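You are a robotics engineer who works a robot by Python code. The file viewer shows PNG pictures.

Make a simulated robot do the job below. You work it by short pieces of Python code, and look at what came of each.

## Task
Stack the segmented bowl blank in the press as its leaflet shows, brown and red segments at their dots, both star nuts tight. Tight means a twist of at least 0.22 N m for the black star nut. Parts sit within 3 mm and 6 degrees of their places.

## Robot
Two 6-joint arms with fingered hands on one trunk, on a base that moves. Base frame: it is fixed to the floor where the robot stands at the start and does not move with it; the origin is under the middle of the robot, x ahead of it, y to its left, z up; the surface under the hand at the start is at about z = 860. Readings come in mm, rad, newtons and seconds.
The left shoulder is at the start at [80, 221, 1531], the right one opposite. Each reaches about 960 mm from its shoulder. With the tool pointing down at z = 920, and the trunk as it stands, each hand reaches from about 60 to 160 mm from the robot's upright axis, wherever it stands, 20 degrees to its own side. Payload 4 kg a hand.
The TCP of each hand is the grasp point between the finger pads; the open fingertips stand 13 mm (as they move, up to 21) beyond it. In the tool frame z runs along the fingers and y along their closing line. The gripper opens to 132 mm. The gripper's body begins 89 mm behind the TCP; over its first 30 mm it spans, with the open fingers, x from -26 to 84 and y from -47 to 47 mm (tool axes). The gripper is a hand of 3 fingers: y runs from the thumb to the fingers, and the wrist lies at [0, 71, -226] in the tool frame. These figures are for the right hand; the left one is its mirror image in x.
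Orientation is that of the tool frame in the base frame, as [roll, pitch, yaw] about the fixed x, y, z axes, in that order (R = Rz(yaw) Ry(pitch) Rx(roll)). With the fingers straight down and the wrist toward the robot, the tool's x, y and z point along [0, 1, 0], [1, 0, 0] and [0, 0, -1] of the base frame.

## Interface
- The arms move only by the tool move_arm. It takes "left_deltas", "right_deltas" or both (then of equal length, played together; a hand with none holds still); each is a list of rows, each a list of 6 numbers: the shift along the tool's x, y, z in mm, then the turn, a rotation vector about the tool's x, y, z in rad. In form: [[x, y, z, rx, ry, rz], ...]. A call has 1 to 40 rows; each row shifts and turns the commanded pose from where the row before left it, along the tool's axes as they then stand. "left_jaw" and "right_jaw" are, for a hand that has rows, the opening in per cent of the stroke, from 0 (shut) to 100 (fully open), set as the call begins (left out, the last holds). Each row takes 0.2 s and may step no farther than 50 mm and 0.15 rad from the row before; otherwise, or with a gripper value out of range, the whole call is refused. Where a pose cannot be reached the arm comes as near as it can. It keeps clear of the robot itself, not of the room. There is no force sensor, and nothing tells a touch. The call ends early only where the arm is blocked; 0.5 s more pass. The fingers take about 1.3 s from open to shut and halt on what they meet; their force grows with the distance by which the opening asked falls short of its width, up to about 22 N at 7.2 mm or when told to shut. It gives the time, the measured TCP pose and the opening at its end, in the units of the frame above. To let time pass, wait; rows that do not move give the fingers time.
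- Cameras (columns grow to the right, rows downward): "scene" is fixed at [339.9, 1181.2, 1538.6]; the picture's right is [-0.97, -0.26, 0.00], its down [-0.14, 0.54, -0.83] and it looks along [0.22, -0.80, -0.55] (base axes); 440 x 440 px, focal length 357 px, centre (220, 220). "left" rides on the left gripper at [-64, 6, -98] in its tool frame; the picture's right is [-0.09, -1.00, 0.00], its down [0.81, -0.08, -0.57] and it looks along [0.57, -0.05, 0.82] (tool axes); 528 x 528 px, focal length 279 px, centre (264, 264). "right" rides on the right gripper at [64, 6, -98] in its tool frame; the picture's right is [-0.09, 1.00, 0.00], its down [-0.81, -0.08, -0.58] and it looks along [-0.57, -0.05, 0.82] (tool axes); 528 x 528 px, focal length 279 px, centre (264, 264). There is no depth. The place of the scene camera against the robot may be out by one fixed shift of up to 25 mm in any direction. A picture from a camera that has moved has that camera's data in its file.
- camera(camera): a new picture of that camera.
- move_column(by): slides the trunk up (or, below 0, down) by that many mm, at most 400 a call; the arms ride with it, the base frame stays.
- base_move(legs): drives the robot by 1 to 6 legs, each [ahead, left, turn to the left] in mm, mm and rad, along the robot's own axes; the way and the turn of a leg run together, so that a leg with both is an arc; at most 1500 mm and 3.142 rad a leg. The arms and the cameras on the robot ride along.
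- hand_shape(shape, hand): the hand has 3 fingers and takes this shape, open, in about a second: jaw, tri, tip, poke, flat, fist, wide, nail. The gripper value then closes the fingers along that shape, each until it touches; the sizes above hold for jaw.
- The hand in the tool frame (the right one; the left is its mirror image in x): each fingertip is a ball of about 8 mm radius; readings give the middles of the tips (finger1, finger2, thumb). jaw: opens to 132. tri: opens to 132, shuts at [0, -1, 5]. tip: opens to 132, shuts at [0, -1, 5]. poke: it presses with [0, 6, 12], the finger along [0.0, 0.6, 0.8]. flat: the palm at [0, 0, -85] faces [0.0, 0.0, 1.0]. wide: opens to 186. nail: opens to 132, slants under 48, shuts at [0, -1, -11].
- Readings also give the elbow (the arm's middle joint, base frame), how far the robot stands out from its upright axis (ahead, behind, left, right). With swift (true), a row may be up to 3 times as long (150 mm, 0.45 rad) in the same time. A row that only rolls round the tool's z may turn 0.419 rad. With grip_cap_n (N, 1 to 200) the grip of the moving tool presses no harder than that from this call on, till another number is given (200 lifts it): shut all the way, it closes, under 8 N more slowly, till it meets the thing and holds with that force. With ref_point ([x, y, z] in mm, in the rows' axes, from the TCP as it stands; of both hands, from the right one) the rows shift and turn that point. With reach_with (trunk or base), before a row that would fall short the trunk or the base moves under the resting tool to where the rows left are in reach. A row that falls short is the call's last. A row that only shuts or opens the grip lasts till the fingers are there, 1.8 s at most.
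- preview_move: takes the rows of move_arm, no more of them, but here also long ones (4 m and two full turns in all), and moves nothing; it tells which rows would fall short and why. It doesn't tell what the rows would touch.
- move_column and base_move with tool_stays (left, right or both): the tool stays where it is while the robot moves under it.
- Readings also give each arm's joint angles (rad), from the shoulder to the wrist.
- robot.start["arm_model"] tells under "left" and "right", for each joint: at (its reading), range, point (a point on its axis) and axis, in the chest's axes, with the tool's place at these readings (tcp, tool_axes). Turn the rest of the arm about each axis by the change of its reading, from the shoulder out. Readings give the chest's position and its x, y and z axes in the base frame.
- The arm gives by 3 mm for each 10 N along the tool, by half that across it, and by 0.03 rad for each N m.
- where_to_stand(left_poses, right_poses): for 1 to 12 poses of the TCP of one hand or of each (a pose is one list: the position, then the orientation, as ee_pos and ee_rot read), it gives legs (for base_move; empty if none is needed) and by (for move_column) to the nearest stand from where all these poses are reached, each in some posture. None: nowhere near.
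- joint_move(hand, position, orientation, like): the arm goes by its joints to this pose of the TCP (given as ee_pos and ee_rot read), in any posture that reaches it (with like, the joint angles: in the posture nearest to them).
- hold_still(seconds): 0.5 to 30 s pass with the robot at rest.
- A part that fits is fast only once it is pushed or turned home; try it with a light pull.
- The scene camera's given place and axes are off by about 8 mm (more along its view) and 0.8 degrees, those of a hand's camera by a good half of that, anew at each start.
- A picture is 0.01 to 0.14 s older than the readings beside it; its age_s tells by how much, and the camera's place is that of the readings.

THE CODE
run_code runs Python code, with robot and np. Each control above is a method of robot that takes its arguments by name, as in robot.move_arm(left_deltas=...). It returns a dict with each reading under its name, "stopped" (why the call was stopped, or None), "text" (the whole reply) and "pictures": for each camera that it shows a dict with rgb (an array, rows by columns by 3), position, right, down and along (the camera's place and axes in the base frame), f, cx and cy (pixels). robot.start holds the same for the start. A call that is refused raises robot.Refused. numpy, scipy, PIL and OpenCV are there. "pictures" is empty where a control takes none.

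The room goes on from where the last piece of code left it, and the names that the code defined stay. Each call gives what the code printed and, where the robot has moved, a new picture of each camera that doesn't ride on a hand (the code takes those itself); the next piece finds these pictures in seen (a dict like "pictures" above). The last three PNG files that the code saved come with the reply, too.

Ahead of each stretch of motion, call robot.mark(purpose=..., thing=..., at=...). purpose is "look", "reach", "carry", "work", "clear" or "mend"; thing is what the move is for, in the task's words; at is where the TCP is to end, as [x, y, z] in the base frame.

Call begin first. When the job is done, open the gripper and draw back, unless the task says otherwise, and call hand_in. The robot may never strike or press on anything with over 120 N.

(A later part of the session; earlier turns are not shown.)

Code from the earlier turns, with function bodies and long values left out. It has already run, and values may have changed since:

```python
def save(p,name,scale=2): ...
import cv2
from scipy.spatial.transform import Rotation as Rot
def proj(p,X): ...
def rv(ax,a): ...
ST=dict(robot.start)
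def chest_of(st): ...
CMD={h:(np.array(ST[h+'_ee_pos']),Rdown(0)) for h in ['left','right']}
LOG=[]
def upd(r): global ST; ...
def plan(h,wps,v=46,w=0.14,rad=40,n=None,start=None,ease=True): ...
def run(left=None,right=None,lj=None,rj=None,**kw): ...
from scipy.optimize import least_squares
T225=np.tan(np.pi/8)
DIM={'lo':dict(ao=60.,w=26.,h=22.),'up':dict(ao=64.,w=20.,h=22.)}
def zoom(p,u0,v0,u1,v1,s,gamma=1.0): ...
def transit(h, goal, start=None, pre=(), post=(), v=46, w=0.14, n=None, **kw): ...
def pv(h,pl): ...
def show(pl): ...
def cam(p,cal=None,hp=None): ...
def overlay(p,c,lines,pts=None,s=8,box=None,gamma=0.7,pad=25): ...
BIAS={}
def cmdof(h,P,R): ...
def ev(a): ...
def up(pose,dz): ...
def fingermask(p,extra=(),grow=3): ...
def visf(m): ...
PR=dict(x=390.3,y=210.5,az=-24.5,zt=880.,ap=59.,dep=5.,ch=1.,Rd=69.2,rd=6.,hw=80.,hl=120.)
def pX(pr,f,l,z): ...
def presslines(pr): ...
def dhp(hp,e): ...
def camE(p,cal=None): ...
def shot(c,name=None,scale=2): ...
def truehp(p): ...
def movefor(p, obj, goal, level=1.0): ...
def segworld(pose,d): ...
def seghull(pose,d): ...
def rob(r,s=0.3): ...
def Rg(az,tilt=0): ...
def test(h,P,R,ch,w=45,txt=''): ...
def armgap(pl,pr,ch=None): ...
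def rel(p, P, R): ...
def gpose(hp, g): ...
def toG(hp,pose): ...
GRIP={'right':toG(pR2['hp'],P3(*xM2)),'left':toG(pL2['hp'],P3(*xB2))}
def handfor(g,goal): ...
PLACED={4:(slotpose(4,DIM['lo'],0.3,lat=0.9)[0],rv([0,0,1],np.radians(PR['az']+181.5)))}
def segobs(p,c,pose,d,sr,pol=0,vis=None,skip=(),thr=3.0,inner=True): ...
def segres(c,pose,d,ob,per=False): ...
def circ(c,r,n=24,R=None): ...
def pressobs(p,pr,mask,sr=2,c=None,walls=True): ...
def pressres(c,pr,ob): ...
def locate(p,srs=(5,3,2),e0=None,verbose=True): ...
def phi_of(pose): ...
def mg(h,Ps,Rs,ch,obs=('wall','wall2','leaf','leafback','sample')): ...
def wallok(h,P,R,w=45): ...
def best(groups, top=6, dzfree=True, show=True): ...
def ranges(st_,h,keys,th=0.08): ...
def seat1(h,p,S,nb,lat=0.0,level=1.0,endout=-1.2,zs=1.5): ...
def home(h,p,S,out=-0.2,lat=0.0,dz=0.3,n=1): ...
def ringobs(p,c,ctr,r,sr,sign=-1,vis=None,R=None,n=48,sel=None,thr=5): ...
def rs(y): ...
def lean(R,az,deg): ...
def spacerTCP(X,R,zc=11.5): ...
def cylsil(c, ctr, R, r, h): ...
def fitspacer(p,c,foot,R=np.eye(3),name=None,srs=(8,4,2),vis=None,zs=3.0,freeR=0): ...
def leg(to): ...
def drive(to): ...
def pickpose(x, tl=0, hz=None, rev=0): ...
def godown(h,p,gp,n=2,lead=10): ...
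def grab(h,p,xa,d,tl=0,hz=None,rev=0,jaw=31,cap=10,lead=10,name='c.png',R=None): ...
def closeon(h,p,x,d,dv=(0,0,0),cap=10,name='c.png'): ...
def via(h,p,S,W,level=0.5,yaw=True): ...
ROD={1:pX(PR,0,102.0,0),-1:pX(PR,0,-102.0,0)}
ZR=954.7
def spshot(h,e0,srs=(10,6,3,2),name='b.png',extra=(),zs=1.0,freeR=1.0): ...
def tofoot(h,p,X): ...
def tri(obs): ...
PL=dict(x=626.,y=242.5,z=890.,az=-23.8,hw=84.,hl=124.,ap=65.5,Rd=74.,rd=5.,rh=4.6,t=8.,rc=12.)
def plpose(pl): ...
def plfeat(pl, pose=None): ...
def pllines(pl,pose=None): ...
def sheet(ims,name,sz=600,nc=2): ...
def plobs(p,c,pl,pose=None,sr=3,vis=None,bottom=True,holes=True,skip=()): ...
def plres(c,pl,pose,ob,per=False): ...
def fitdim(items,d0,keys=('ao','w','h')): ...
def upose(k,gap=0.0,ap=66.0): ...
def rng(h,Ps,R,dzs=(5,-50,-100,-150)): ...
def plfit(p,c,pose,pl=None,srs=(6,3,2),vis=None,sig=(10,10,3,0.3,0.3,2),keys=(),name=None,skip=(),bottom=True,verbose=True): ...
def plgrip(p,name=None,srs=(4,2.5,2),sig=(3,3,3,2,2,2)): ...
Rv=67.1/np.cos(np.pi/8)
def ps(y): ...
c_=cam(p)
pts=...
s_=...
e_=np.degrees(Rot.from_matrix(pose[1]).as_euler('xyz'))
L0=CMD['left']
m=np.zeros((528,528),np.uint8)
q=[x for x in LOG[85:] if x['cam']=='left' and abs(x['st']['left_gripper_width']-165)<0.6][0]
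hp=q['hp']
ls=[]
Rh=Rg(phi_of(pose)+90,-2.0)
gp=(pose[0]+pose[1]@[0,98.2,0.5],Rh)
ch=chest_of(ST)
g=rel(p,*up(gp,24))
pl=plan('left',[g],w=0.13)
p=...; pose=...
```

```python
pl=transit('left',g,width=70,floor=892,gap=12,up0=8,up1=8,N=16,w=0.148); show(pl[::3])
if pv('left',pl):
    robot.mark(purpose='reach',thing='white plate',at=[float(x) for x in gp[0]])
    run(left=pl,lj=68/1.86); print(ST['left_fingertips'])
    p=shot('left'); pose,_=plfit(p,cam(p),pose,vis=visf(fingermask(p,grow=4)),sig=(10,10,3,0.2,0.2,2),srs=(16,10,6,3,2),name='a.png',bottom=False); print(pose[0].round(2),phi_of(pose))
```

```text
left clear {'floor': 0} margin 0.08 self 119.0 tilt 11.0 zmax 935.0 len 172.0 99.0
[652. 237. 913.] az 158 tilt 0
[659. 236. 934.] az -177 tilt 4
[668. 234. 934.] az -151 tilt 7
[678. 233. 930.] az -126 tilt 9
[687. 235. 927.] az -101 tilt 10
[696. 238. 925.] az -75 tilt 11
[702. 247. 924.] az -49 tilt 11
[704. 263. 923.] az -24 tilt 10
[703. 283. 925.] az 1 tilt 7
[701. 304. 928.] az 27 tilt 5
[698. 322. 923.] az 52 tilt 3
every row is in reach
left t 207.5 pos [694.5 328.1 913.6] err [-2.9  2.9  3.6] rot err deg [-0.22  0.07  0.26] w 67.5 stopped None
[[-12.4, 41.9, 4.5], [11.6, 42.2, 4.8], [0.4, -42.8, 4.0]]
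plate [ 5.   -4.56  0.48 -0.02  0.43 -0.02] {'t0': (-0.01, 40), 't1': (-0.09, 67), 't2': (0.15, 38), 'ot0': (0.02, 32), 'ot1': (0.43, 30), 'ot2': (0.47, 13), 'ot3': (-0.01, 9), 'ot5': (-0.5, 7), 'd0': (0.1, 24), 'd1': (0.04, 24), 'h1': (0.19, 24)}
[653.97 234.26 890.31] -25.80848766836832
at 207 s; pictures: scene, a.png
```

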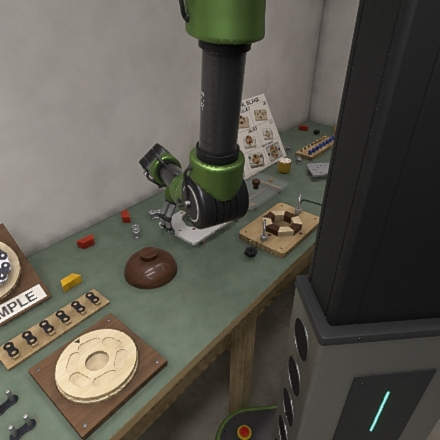

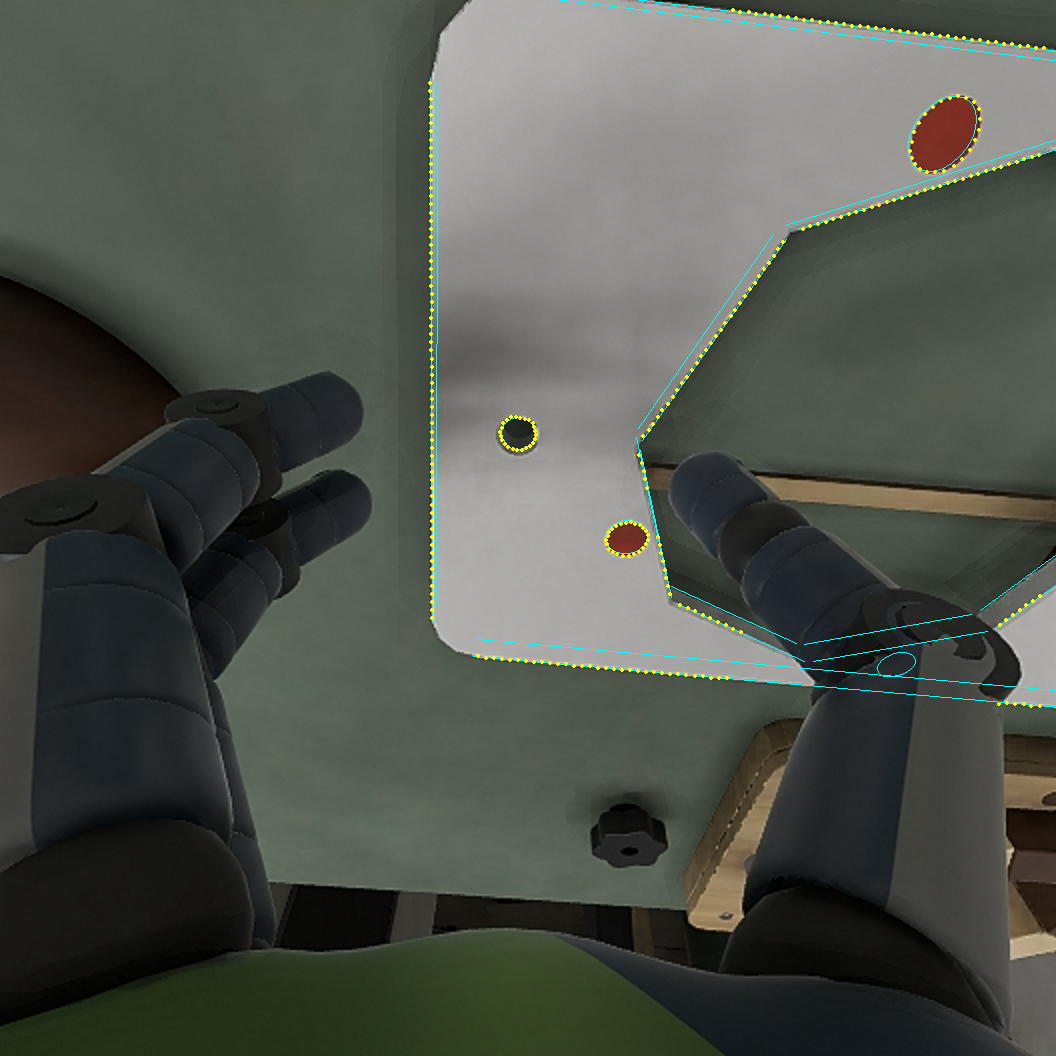

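```python
def plfeat(pl,pose=None):
    P,R=pose or plpose(pl); W=lambda X:P+np.array(X,float)@R.T; L={};C={}
    hw,hl,rc=pl['hw'],pl['hl'],pl['rc']+3
    for nm,z,zo in (('t',-pl.get('ze',0.3),-pl.get('zc',1.1)),('b',-pl['t'],-pl['t'])):
        L[nm+'0']=W([(hw,-hl+rc,z),(hw,hl-rc,z)]); L[nm+'1']=W([(hw-rc,hl,z),(-hw+rc,hl,z)]); L[nm+'2']=W([(-hw,hl-rc,z),(-hw,-hl+rc,z)]); L[nm+'3']=W([(-hw+rc,-hl,z),(hw-rc,-hl,z)])
        for k in range(8):
            a=22.5+45*k; m=ev(a)*pl['ap']+[0,0,zo]; t=ev(a+90)*(pl['ap']*T225-1.5); L['o'+nm+str(k)]=W([m-t,m+t])
    for k in range(4): C['d%d'%k]=circ(W(ev(22.5+90*k)*pl['Rd']+[0,0,0.1]),pl['rd'],24,R)
    for s_ in (1,-1): C['h%d'%s_]=circ(W([0,102*s_,-0.3]),pl['rh'],24,R)
    return L,C
PL.update(ze=0.3,zc=1.1,ap=66.0)
wide=[x for x in LOG[88:] if x['cam']=='left' and x['st']['left_gripper_width']>150]
items=[]; m=np.zeros((528,528),np.uint8); m[455:]=1; m[170:300,:75]=1; m[230:300,440:]=1
for q in wide:
    p0=(np.array([632.3,245.9,889.7]) if q['hp'][0][0]<640 else np.array([651.5,239.8,889.7]),rv([0,0,1],np.radians(-24.7 if q['hp'][0][0]<640 else -25.8)))
    items.append([q,plfit(q,cam(q),p0,vis=visf(m),sig=(10,10,3,.3,.3,2),srs=(10,5,3,2),bottom=False,verbose=False)[0],visf(m)])
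items.append([p,pose,visf(fingermask(p,grow=4))])
keys=['hw','hl','ap','Rd','rd','rh','zc','ze']
obs_=[plobs(q,cam(q),PL,ps0,2,v,bottom=False) for q,ps0,v in items]
def pk(ps0,y): return ps0[0]+y[:3],ps0[1]@Rot.from_rotvec(np.radians(y[3:6])).as_matrix()
def res(y):
    pl_={**PL,**dict(zip(keys,y))}; Y=y[len(keys):].reshape(-1,6)
    return np.concatenate([np.r_[rob(plres(cam(q),pl_,pk(ps0,yy),o),0.35)*0.5,np.degrees(pk(ps0,yy)[1][:2,2])/0.2,(pk(ps0,yy)[0][2]-890)/1.0] for (q,ps0,v),yy,o in zip(items,Y,obs_)]+[[(y[6]-1.1)/0.3,(y[7]-0.3)/0.3]])
y=least_squares(res,np.r_[[PL[k] for k in keys],np.zeros(6*len(items))]).x; PL.update(zip(keys,y)); print({k:round(float(PL[k]),2) for k in keys},np.sqrt((res(y)**2).mean()))
pose=pk(pose,y[-6:]); print(pose[0].round(2),phi_of(pose),np.degrees(pose[1][:2,2]))
Rh=Rg(phi_of(pose)+90,-2.0); gp=(pose[0]+rv([0,0,1],np.radians(phi_of(pose)))@[0,98.2,1.5],Rh)
run(left=godown('left',p,gp,n=2,lead=6))
p=shot('left'); pose,_=plfit(p,cam(p),pose,vis=visf(fingermask(p,grow=4)),sig=(10,10,3,0.2,0.2,2),srs=(8,5,3,2),name='a.png',bottom=False)
hp=p['hp']; print('tips in plate frame',((hp[0]+np.array(ST['left_fingertips'])@hp[1].T-pose[0])@pose[1]).round(1))
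```

```text
{'hw': 82.35, 'hl': 124.23, 'ap': 66.29, 'Rd': 74.88, 'rd': 5.84, 'rh': 4.37, 'zc': 0.85, 'ze': 0.06} 0.25127020249185383
[653.56 234.12 890.54] -25.849220206001718 [0.047 0.12 ]
left t 208.5 pos [695.9 322.9 890.7] err [-2.9  2.   3.8] rot err deg [0.04 0.02 0.05] w 67.5 stopped None
plate [ 0.15  0.66 -1.08  0.02 -0.01  0.1 ] {'t0': (0.05, 37), 't1': (-0.08, 72), 't2': (0.11, 37), 'ot0': (-0.13, 29), 'ot1': (0.19, 31), 'ot2': (-0.08, 19), 'ot3': (-0.03, 7), 'ot4': (-0.3, 4), 'd0': (0.11, 24), 'd1': (-0.01, 24), 'h1': (0.01, 24)}
tips in plate frame [[ 13.4 140.   -0.6]
 [-10.6 140.5  -0.9]
 [  0.1  55.5  -3.6]]
at 208 s; pictures: scene, a.png
```

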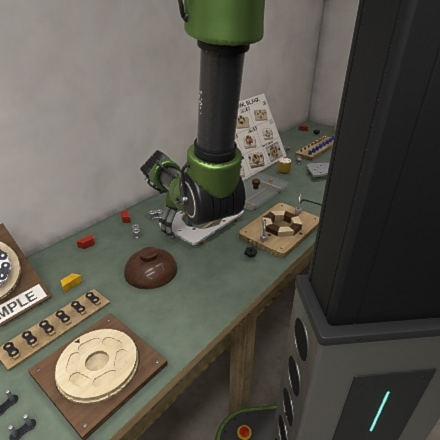

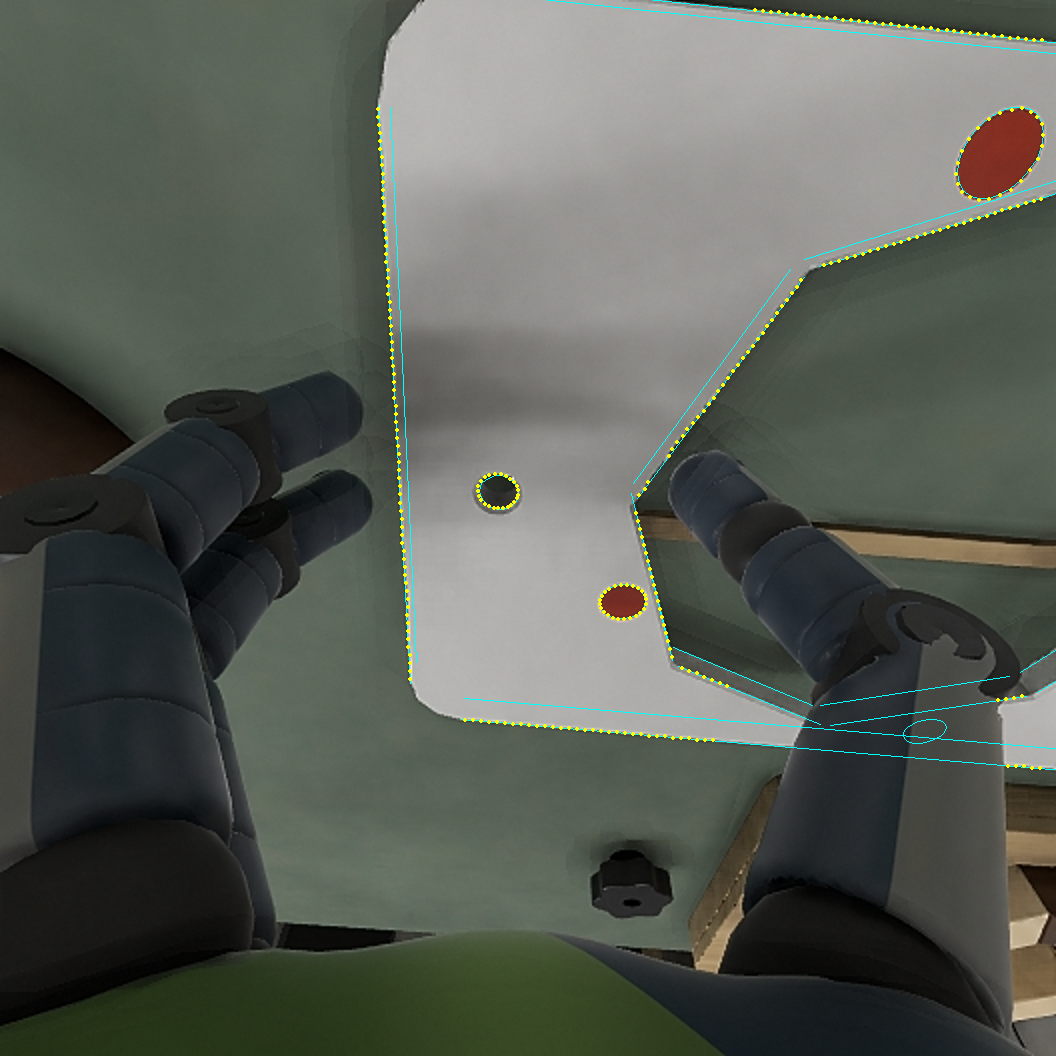

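```python
g=up(CMD['left'],-2.3); run(left=[g]); run(left=[g],lj=40/1.86,grip_cap_n=200)
def plgrip(p,name=None,srs=(4,2.5,2),sig=(3,3,3,2,2,2),pose=None):
    pose,_=plfit(p,cam(p),pose or gpose(p['hp'],GRIP['left']),vis=visf(fingermask(p,grow=4)),sig=sig,srs=srs,name=name,bottom=False,verbose=False); g=toG(p['hp'],pose); hp=p['hp']
    print('plate in tool',g[0].round(2),'turned',np.degrees(Rot.from_matrix(GRIP['left'][1].T@g[1]).as_rotvec()).round(2),'far end lower by',(204*pose[1][2,1]).round(2),'side',np.degrees(pose[1][2,0]).round(2),'tips',((hp[0]+np.array(p['st']['left_fingertips'])@hp[1].T-pose[0])@pose[1]).round(1).tolist()); GRIP['left']=g
p=shot('left'); plgrip(p,'b.png',pose=pose,srs=(6,3,2),sig=(3,3,3,.4,.4,2))
robot.mark(purpose='carry',thing='white plate',at=[float(x) for x in pX(PR,0,98,83)])
L0=CMD['left']; run(left=[up(L0,3),up(L0,7),up(L0,11)])
p=shot('left'); plgrip(p,'a.png',srs=(12,8,4,2),sig=(3,3,10,5,2,2))
```

```text
left t 209.0 pos [696.6 322.6 887.8] err [-2.2  1.7  3.2] rot err deg [0.04 0.02 0.05] w 67.5 stopped None
left t 210.4 pos [697.7 322.4 888.9] err [-1.1  1.5  4.3] rot err deg [ 0.09 -0.01 -0.07] w 49.5 stopped None
plate in tool [ -1.37 -96.82  -4.82] turned [-3.86 -3.   91.5 ] far end lower by -0.28 side -0.05 tips [[13.9, 129.9, -5.1], [-10.5, 129.7, -4.4], [0.0, 65.3, -5.0]]
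left t 211.5 pos [696.3 323.4 900.5] err [-2.5  2.5  4.9] rot err deg [ 0.12 -0.08  0.16] w 49.6 stopped None
plate in tool [ -2.9  -97.29  -2.44] turned [1.29 0.01 0.7 ] far end lower by 4.21 side -0.07 tips [[14.0, 130.0, -5.6], [-10.5, 130.2, -5.0], [-0.7, 65.7, -4.0]]
at 211 s; pictures: scene, b.png, a.png
```

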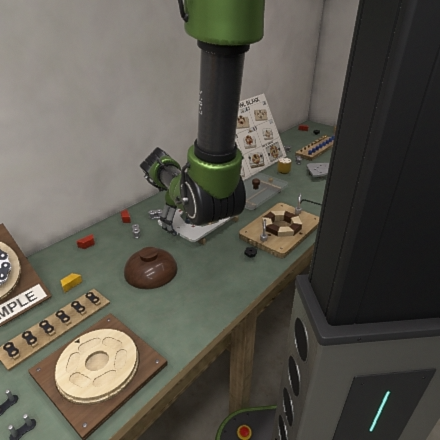

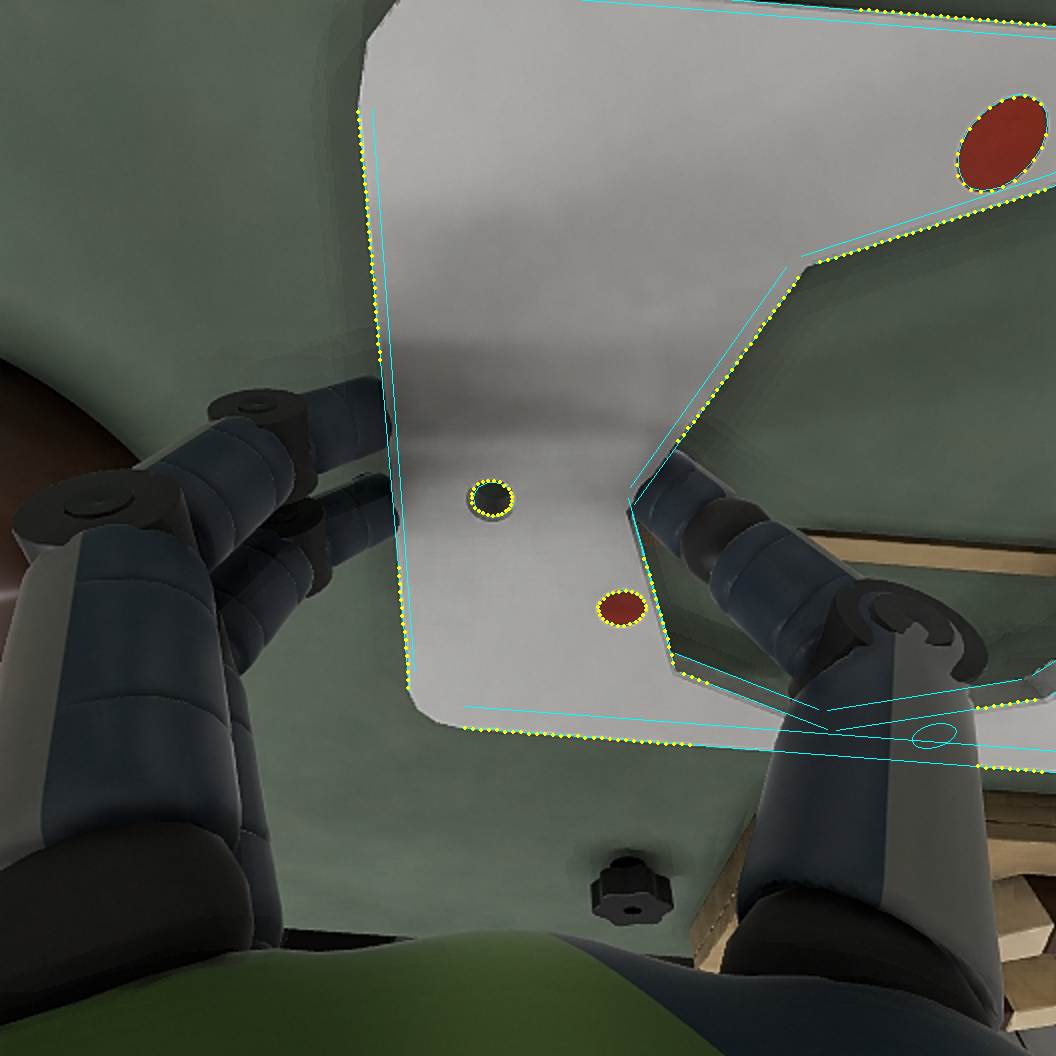

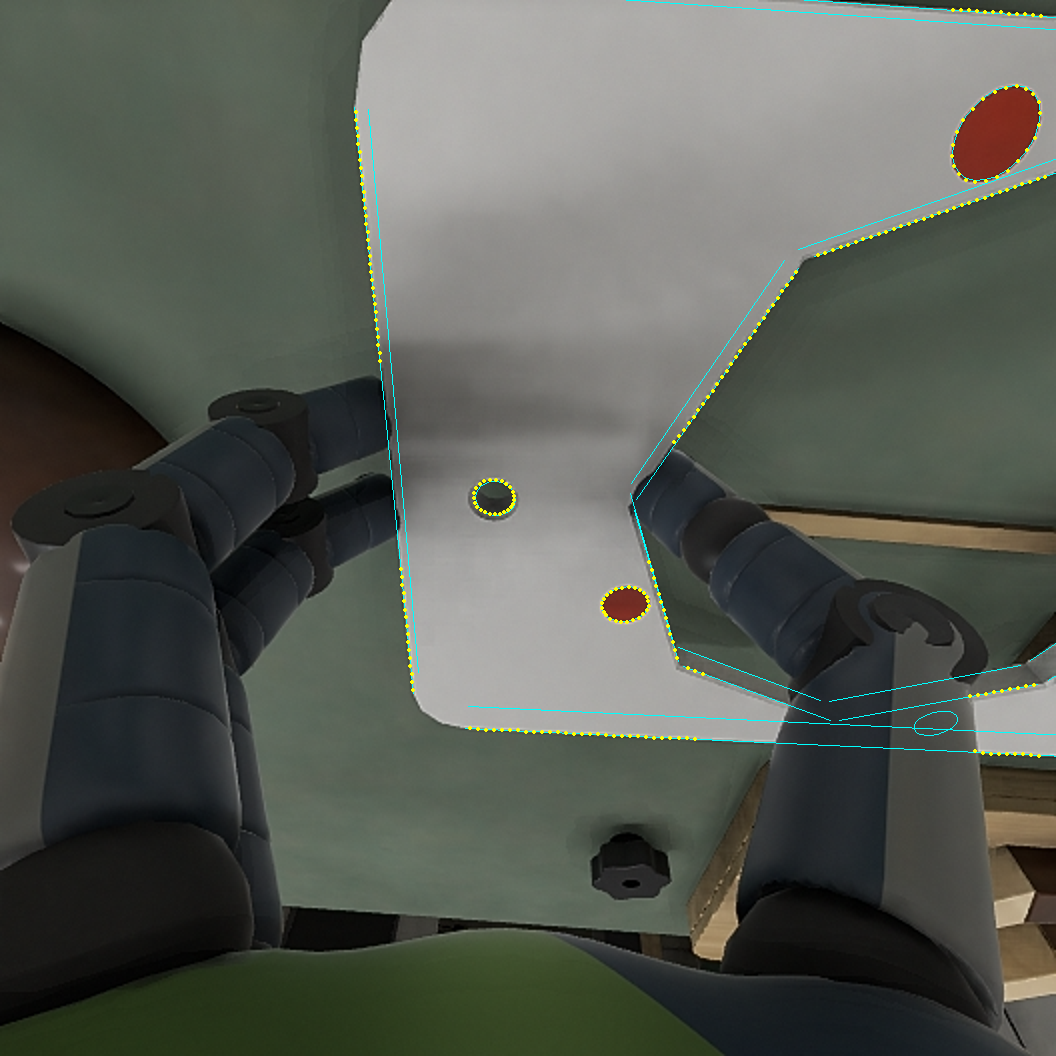

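```python
r=upd(robot.hold_still(seconds=1.0)); p=shot('left'); plgrip(p); print(ST['t'])
BIAS['left']=(np.array([4.0,-3.0,-4.5]),np.eye(3))
def PP(z): return np.array([PR['x'],PR['y'],z]),rv([0,0,1],np.radians(PR['az']))
hp=handfor(GRIP['left'],PP(ZR+8+12)); g=cmdof('left',*hp); L0=CMD['left']
w1=(L0[0]+[0,0,30],L0[1]); w2=(np.r_[(L0[0]*0.93+g[0]*0.07)[:2],g[0][2]+3],g[1]); w3=up(g,4)
pl=plan('left',[w1,w2,w3,g],v=24,rad=25); show(pl); print(pv('left',pl),armgap(pl,[CMD['right']]).min())
for P,R in pl:
    q_=gpose((P-BIAS['left'][0],R),GRIP['left']); f=(q_[0][:2]-[PR['x'],PR['y']])@ev(PR['az'])[:2]; print(round(f-82),round((q_[0]+q_[1]@[0,-124,-8])[2]),end=' | ')
```

```text
plate in tool [ -3.03 -97.34  -2.29] turned [0.07 0.07 0.07] far end lower by 4.19 side -0.19 tips [[14.0, 130.0, -5.6], [-10.4, 130.2, -5.0], [-0.7, 65.7, -4.0]]
212.5
[699. 321. 907.] az 64 tilt 2
[696. 321. 930.] az 64 tilt 2
[689. 320. 952.] az 64 tilt 2
[674. 318. 969.] az 63 tilt 1
[652. 315. 973.] az 63 tilt 1
[629. 313. 973.] az 63 tilt 1
[606. 310. 973.] az 63 tilt 1
[583. 307. 973.] az 63 tilt 1
[560. 304. 973.] az 63 tilt 1
[538. 302. 973.] az 63 tilt 1
[515. 299. 973.] az 63 tilt 1
[492. 296. 974.] az 63 tilt 1
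[469. 294. 974.] az 63 tilt 1
[446. 291. 973.] az 63 tilt 1
[437. 290. 970.] az 63 tilt 1
every row is in reach
True 274.0
144 899 | 141 922 | 134 946 | 121 966 | 102 970 | 83 970 | 63 970 | 43 970 | 24 970 | 4 970 | -15 970 | -35 970 | -55 971 | -74 970 | -82 967 |
at 212 s; pictures: scene
```

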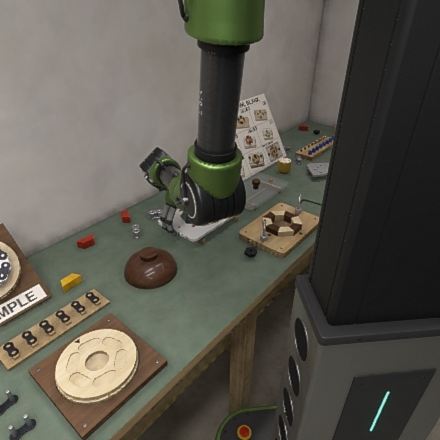

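```python
run(left=pl)
def platemask(p,pose,grow=3):
    c=cam(p); m=np.zeros((528,528),np.uint8); W=lambda X:pose[0]+np.array(X,float)@pose[1].T
    u,v=np.meshgrid(np.arange(528)+.5,np.arange(528)+.5); D=np.array(c['along'])+((u-c['cx'])/c['f'])[...,None]*c['right']+((v-c['cy'])/c['f'])[...,None]*c['down']
    o=pose[1].T@(c['position']-pose[0]); D=D@pose[1]
    for z in (0,-4,-8):
        t=(z-o[2])/np.minimum(D[...,2],-1e-6); X=o+t[...,None]*D
        inn=np.max([X@ev(22.5+45*k) for k in range(8)],0)<PL['ap']
        m|=((np.abs(X[...,0])<PL['hw'])&(np.abs(X[...,1])<PL['hl'])&~inn).astype(np.uint8)
    return cv2.dilate(m,np.ones((2*grow+1,2*grow+1),np.uint8))
p=shot('left'); plgrip(p)
def plloc(p,e0,srs):
    p['mask']=fingermask(p,[seghull(P,DIM['lo']) for P in PLACED.values()])|platemask(p,gpose(p['hp'],GRIP['left'])); locate(p,srs=srs,e0=e0)
plloc(p,np.r_[-2,2,0,0,0,0],(12,7,4,2))
ls=presslines(PR)+[segworld(P,dict(DIM['lo'],r=0.01))[[4,5,6,7,4]] for P in PLACED.values()]+cylsil(camE(p),ROD[1],np.eye(3),3.9,72)
overlay(p,camE(p),ls,s=2,box=(0,0,528,528)).save('a.png'); pr_=shot('right','b.png')
```

```text
left t 215.9 pos [434.8 291.6 974.5] err [-2.4  1.7  4.8] rot err deg [-0.02  0.11  0.38] w 49.3 stopped None
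plate in tool [ -4.56 -97.68  -0.79] turned [0.78 0.38 0.69] far end lower by 2.33 side -0.51 tips [[14.1, 130.2, -5.8], [-10.4, 130.7, -5.3], [-1.4, 66.0, -3.4]]
locate 105 [-2.57  2.77  0.78 -0.    0.01 -0.06] n 26 rms 0.06 screw2 side2 side3
at 216 s; pictures: scene, a.png, b.png
```

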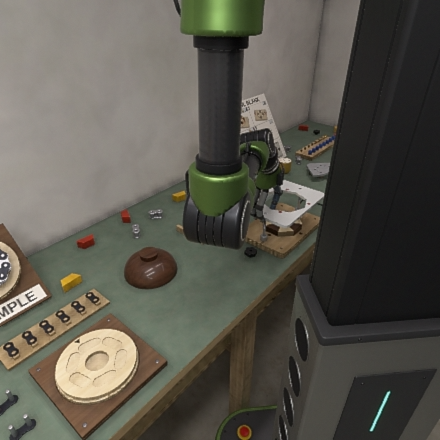

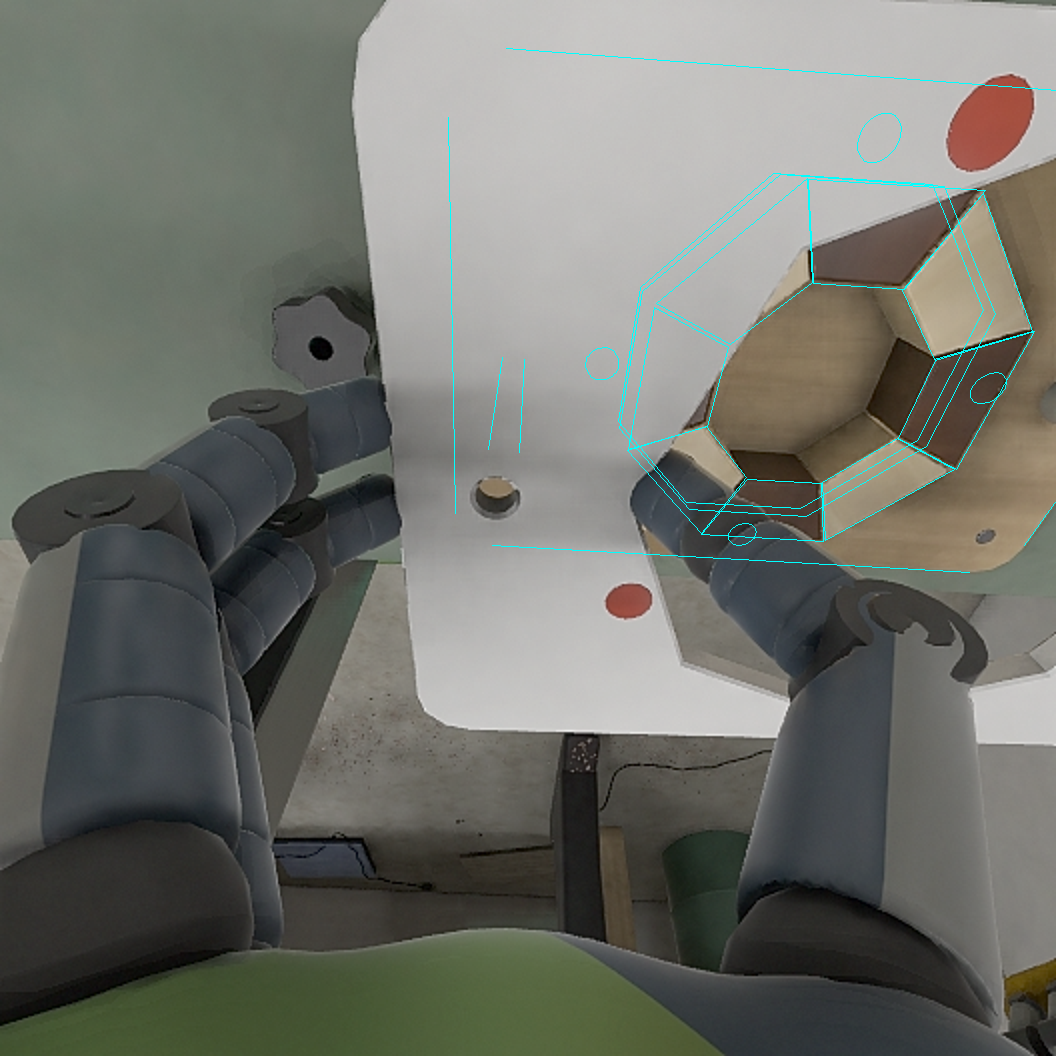

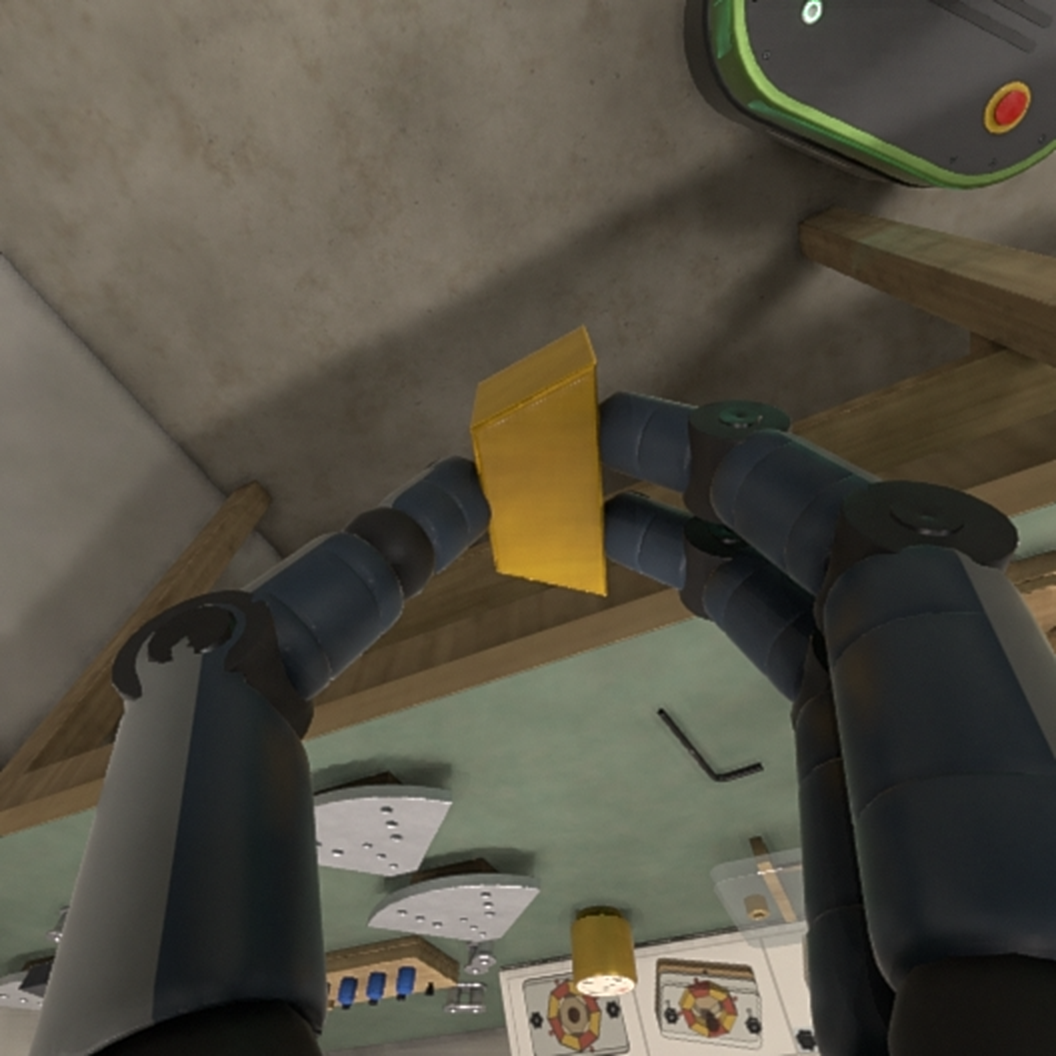

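```python
def blobc(q,uv,r,dark=True):
    g=q['rgb'].astype(float).mean(2); u,v=uv; u0,v0=int(u-r),int(v-r); A=g[v0:v0+2*r+1,u0:u0+2*r+1]; lo=A.min(); hi=np.median(A); w=np.clip((0.5*(lo+hi)-A)/(0.25*(hi-lo))+0.5,0,1)
    lab=cv2.connectedComponents((w>0).astype(np.uint8))[1]; w=w*(lab==lab[r,r]); yy,xx=np.mgrid[:2*r+1,:2*r+1]
    return np.array([u0+(w*xx).sum()/w.sum()+.5,v0+(w*yy).sum()/w.sum()+.5])
NO=[(53,(309,740),8),(57,(100,323),12),(58,(62,404),13),(59,(63,415),13)]
NX,er=tri([(i,blobc(LOG[i],np.array(uv)/2,r)*2) for i,uv,r in NO]); print(NX,er)
def ringedges(p,c,sr,vis):
    ob=[]
    for k,P in PLACED.items():
        for e,E in segobs(p,c,P,DIM['lo'],sr,0,vis,skip=((0,1),(0,3),(1,2),(5,6),(4,7),('i',5,6),('i',4,7),('v',0),('v',1),('v',2),('v',3))): ob.append((k,e,E))
    return ob
def plloc2(p,e0,nut=True,srs=(3,2)):
    occ=fingermask(p)|platemask(p,gpose(p['hp'],GRIP['left']))
    p['mask']=fingermask(p,[seghull(P,DIM['lo']) for P in PLACED.values()])|occ; e=np.array(e0,float)
    for sr in srs:
        c=cam(p,None,dhp(p['hp'],e)); ob=pressobs(p,PR,p['mask'],sr,c,walls=False); ro=ringedges(p,c,sr,visf(occ))
        un_=proj(c,NX)[0]; use=nut and 12<un_[0]<516 and 12<un_[1]<516 and not occ[int(un_[1]),int(un_[0])]
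        if use: un_=blobc(p,un_,10)
        def res(e):
            c=cam(p,None,dhp(p['hp'],e)); r=[rob(pressres(c,PR,ob),0.35)] if ob else []
            r+=[rob(segres(c,PLACED[k],DIM['lo'],[(e_,E)]),0.6)*0.9/np.sqrt(len(E)) for k,e_,E in ro]
            if use: r.append((proj(c,NX)[0]-un_)/0.4)
            return np.concatenate(r+[e/np.array([5,5,3,0.12,0.12,0.2])])
        e=least_squares(res,e).x
    p['e']=e; p['ob']=ob; c=camE(p)
    print('locate',e.round(2),[k[0]+str(k[1]) for k,E in ob],'nut',(proj(c,NX)[0]-un_).round(2) if use else None,{(k,e_):round(float(np.median(segres(c,PLACED[k],DIM['lo'],[(e_,E)]))),1) for k,e_,E in ro})
    P,R=gpose(truehp(p),GRIP['left']); Rp=rv([0,0,1],np.radians(PR['az']))
    for s_ in (1,-1): print('  hole',s_,'f,l,height over tip',(Rp.T@(P+R@[0,102*s_,-8]-np.r_[ROD[s_][:2],ZR])).round(2))
    return P,R
cur=plloc2(p,p['e'])
```

```text
[461.1 359.  881.3] [0.3, 0.0, 0.2, 0.3]
locate [-3.82  2.4  -0.25 -0.01  0.03  0.03] ['side2', 'side3'] nut [-0.05  0.05] {(4, ('i', 6, 7)): -0.6, (4, (2, 3)): -0.3, (7, (4, 5)): 0.2, (7, ('i', 6, 7)): -0.3, (7, (2, 3)): 0.2, (6, (4, 5)): 0.1, (6, ('i', 6, 7)): -0.4, (6, (2, 3)): 0.1, (0, (6, 7)): 0.1, (1, (6, 7)): -0.4, (2, (6, 7)): -0.3, (5, (4, 5)): 0.6, (5, ('i', 6, 7)): -0.6, (5, (2, 3)): -0.1, (3, (2, 3)): -0.5}
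  hole 1 f,l,height over tip [-0.93 -0.51 11.99]
  hole -1 f,l,height over tip [ 3.18 -0.46  9.73]
at 216 s; pictures: none, as the robot has not moved
```

```python
def plgoal(zn,zf,df=0.0):
    R=rv([0,0,1],np.radians(PR['az'])-df/204)@rv([1,0,0],(zn-zf)/204); return np.r_[ROD[1][:2],ZR+zn]-R@[0,102,-8],R
g=movefor(p,cur,plgoal(5.5,3.5,0.0)); robot.mark(purpose='work',thing='white plate',at=[float(x) for x in g[0]])
run(left=plan('left',[g],n=2,ease=False))
e0=p['e']; p=shot('left'); plgrip(p); cur=plloc2(p,e0,srs=(6,3,2)); save(p,'a.png')
```

```text
left t 216.9 pos [434.3 290.5 968.5] err [-3.8  0.5  5.3] rot err deg [0.19 0.28 0.34] w 49.3 stopped None
plate in tool [ -4.57 -97.68  -0.73] turned [0.02 0.01 0.  ] far end lower by 2.66 side -0.25 tips [[14.1, 130.2, -5.8], [-10.4, 130.7, -5.3], [-1.5, 66.0, -3.3]]
locate [-2.14  3.62 -0.44  0.03 -0.    0.06] ['side2', 'side2'] nut [-0.07  0.08] {(4, ('i', 6, 7)): -0.8, (4, (2, 3)): -0.3, (7, (4, 5)): 0.1, (7, ('i', 6, 7)): -0.3, (7, (2, 3)): 0.3, (6, (4, 5)): -0.1, (6, ('i', 6, 7)): -0.5, (6, (2, 3)): 0.2, (0, (6, 7)): 0.0, (1, (6, 7)): -0.3, (2, (6, 7)): -0.1, (5, (4, 5)): 0.6, (5, ('i', 6, 7)): -0.6, (5, (2, 3)): -0.0, (3, (2, 3)): -0.7}
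  hole 1 f,l,height over tip [-1.05  0.09  4.38]
  hole -1 f,l,height over tip [-1.31  0.11  1.63]
at 217 s; pictures: scene, a.png
```

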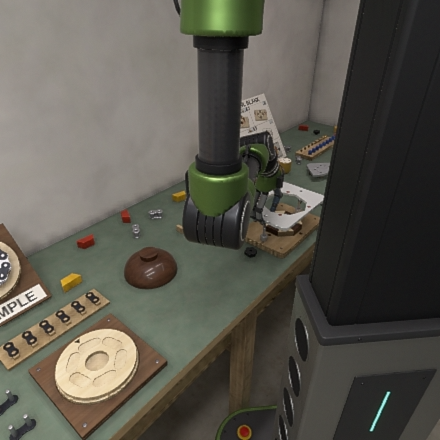

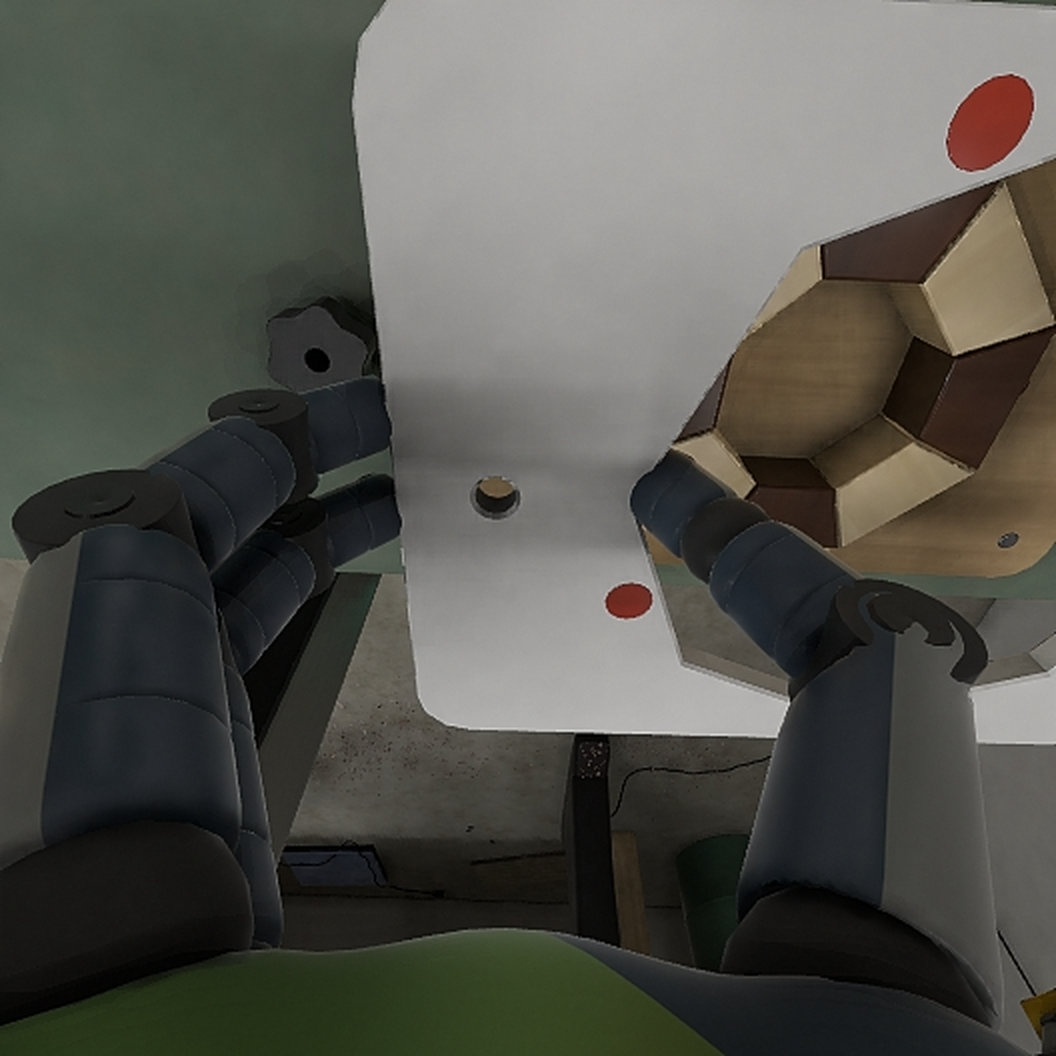

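```python
L0=CMD['left']; g=(L0[0]+ev(PR['az'])*1.15-ev(PR['az']+90)*0.1,L0[1])
run(left=[g,g,up(g,-2),up(g,-4.5),up(g,-7),up(g,-10),up(g,-14)])
e0=p['e']; p=shot('left'); plgrip(p,srs=(8,4,2),sig=(3,3,6,4,2,2)); cur=plloc2(p,e0,srs=(6,3,2)); save(p,'a.png')
ps_=shot('scene'); zoom(ps_,230,150,340,260,8,1).save('b.png')
```

```text
left t 218.6 pos [435.6 291.  953.1] err [-3.5  1.6  3.9] rot err deg [0.16 0.1  0.11] w 49.5 stopped None
plate in tool [ -4.67 -97.84  -0.43] turned [0.27 0.4  0.17] far end lower by 3.83 side -0.41 tips [[14.4, 130.3, -6.0], [-9.5, 130.5, -4.4], [-1.5, 65.3, -4.0]]
locate [-3.16  0.66 -0.77 -0.01  0.04 -0.05] ['side2', 'side2'] nut None {(4, ('i', 6, 7)): -0.4, (4, (2, 3)): -0.2, (7, (4, 5)): 0.2, (7, ('i', 6, 7)): -0.3, (7, (2, 3)): 0.5, (6, (4, 5)): -0.3, (6, ('i', 6, 7)): -0.5, (6, (2, 3)): 0.2, (0, (6, 7)): 0.1, (1, (6, 7)): -0.1, (2, (6, 7)): -0.0, (5, (4, 5)): 0.6, (5, ('i', 6, 7)): -0.5, (5, (2, 3)): -0.1, (3, (2, 3)): -0.4}
  hole 1 f,l,height over tip [ 0.47 -0.18 -9.43]
  hole -1 f,l,height over tip [  0.2   -0.15 -13.18]
at 219 s; pictures: scene, a.png, b.png
```

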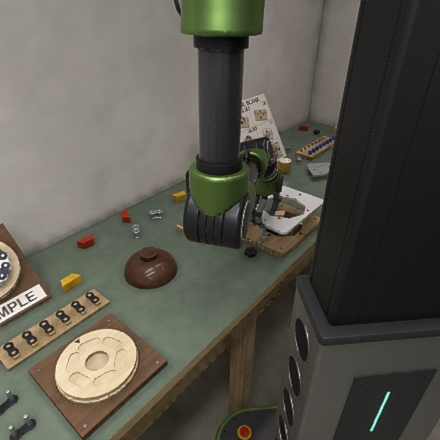

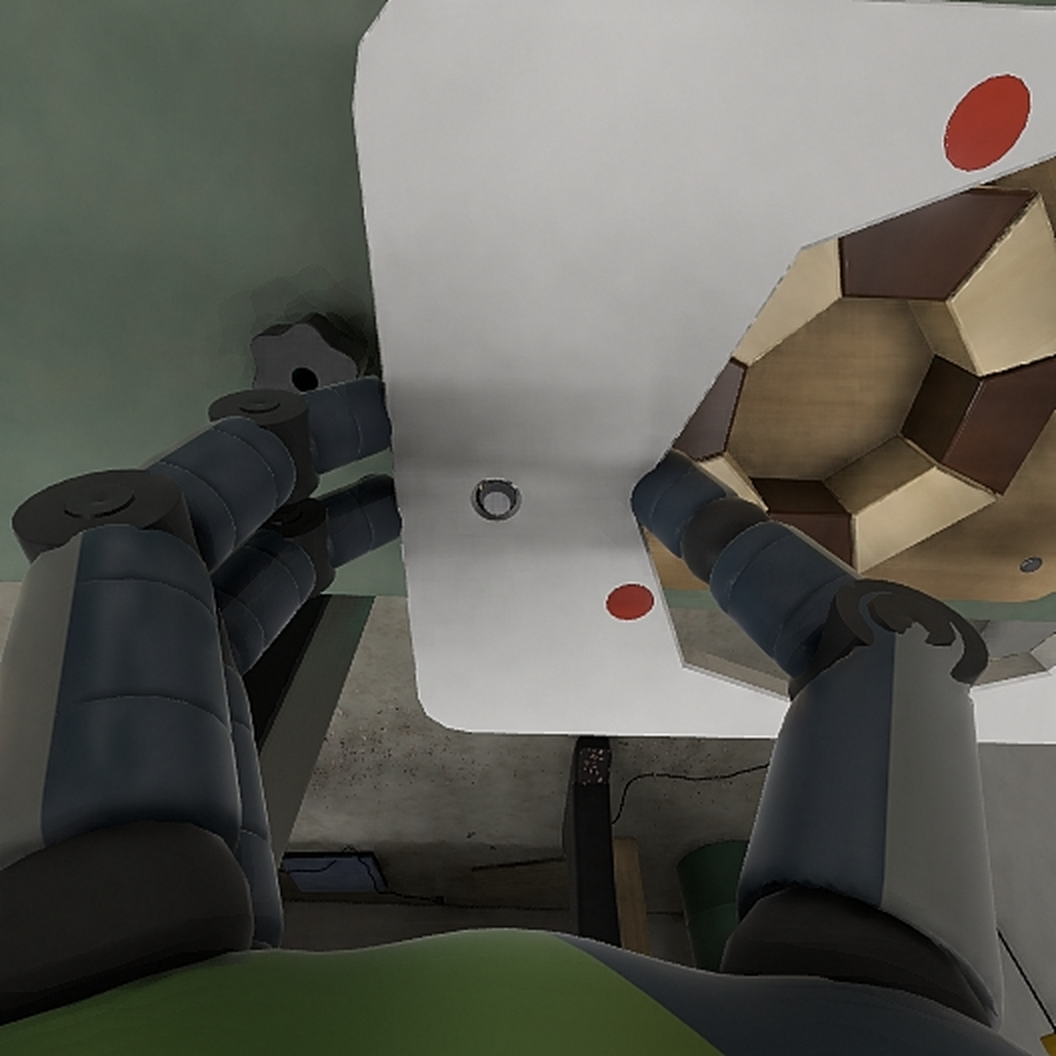

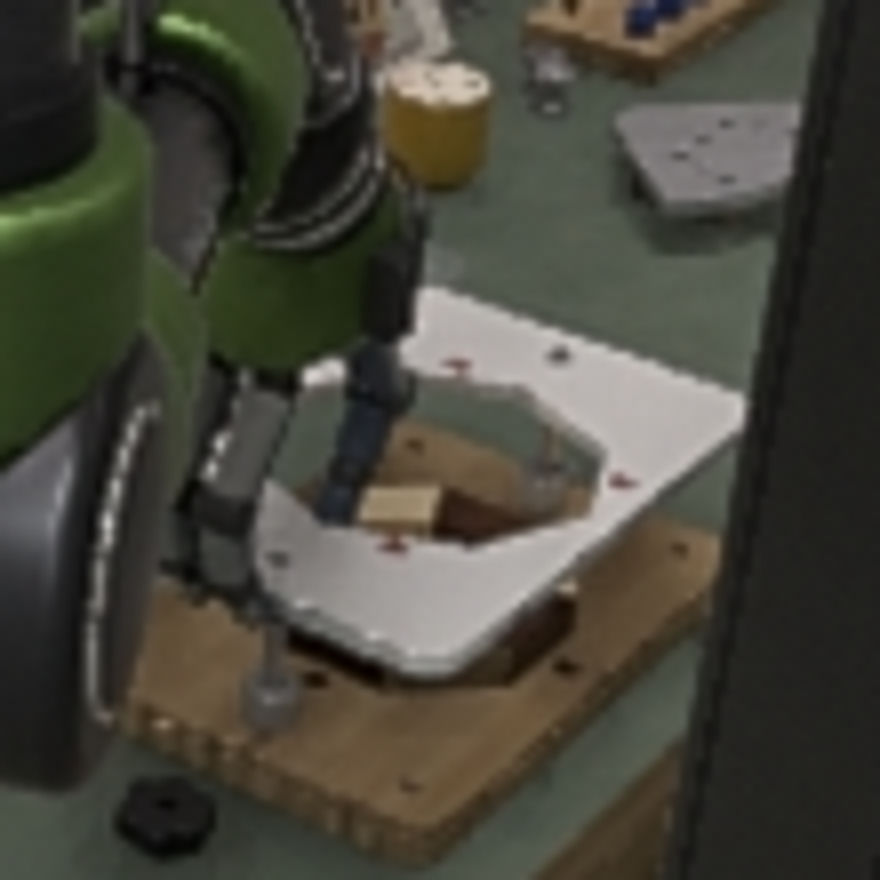

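```python
g=movefor(p,cur,plgoal(906.6-ZR,900.2-ZR)); 
run(left=plan('left',[g],n=6))
e0=p['e']; p=shot('left'); plgrip(p,srs=(8,4,2),sig=(3,3,6,4,2,2)); cur=plloc2(p,e0,srs=(6,3,2)); save(p,'a.png')
hp=truehp(p); print('thumb z',(hp[0]+hp[1]@ST['left_fingertips'][2])[2].round(1))
```

```text
left t 220.2 pos [436.  291.5 914.6] err [-2.7  1.8  4.1] rot err deg [-0.02  0.31 -0.06] w 49.1 stopped None
plate in tool [ -5.29 -97.96   0.16] turned [0.31 0.27 0.14] far end lower by 6.5 side -0.41 tips [[14.1, 130.4, -6.0], [-9.8, 130.7, -4.6], [-1.9, 65.4, -3.7]]
locate [-3.48  2.27 -0.03 -0.   -0.02  0.  ] [] nut None {(4, (2, 3)): -0.0, (7, (2, 3)): 0.5, (6, ('i', 6, 7)): -0.7, (6, (2, 3)): 0.3, (0, (6, 7)): -0.4, (1, ('i', 4, 5)): -0.6, (1, (6, 7)): -0.2, (2, (6, 7)): -0.1, (5, (4, 5)): 0.9, (5, ('i', 6, 7)): -0.7, (5, (2, 3)): -0.1, (3, (4, 5)): -0.7}
  hole 1 f,l,height over tip [  0.36  -0.33 -48.09]
  hole -1 f,l,height over tip [  0.06  -0.23 -54.62]
thumb z 909.7
at 220 s; pictures: scene, a.png
```

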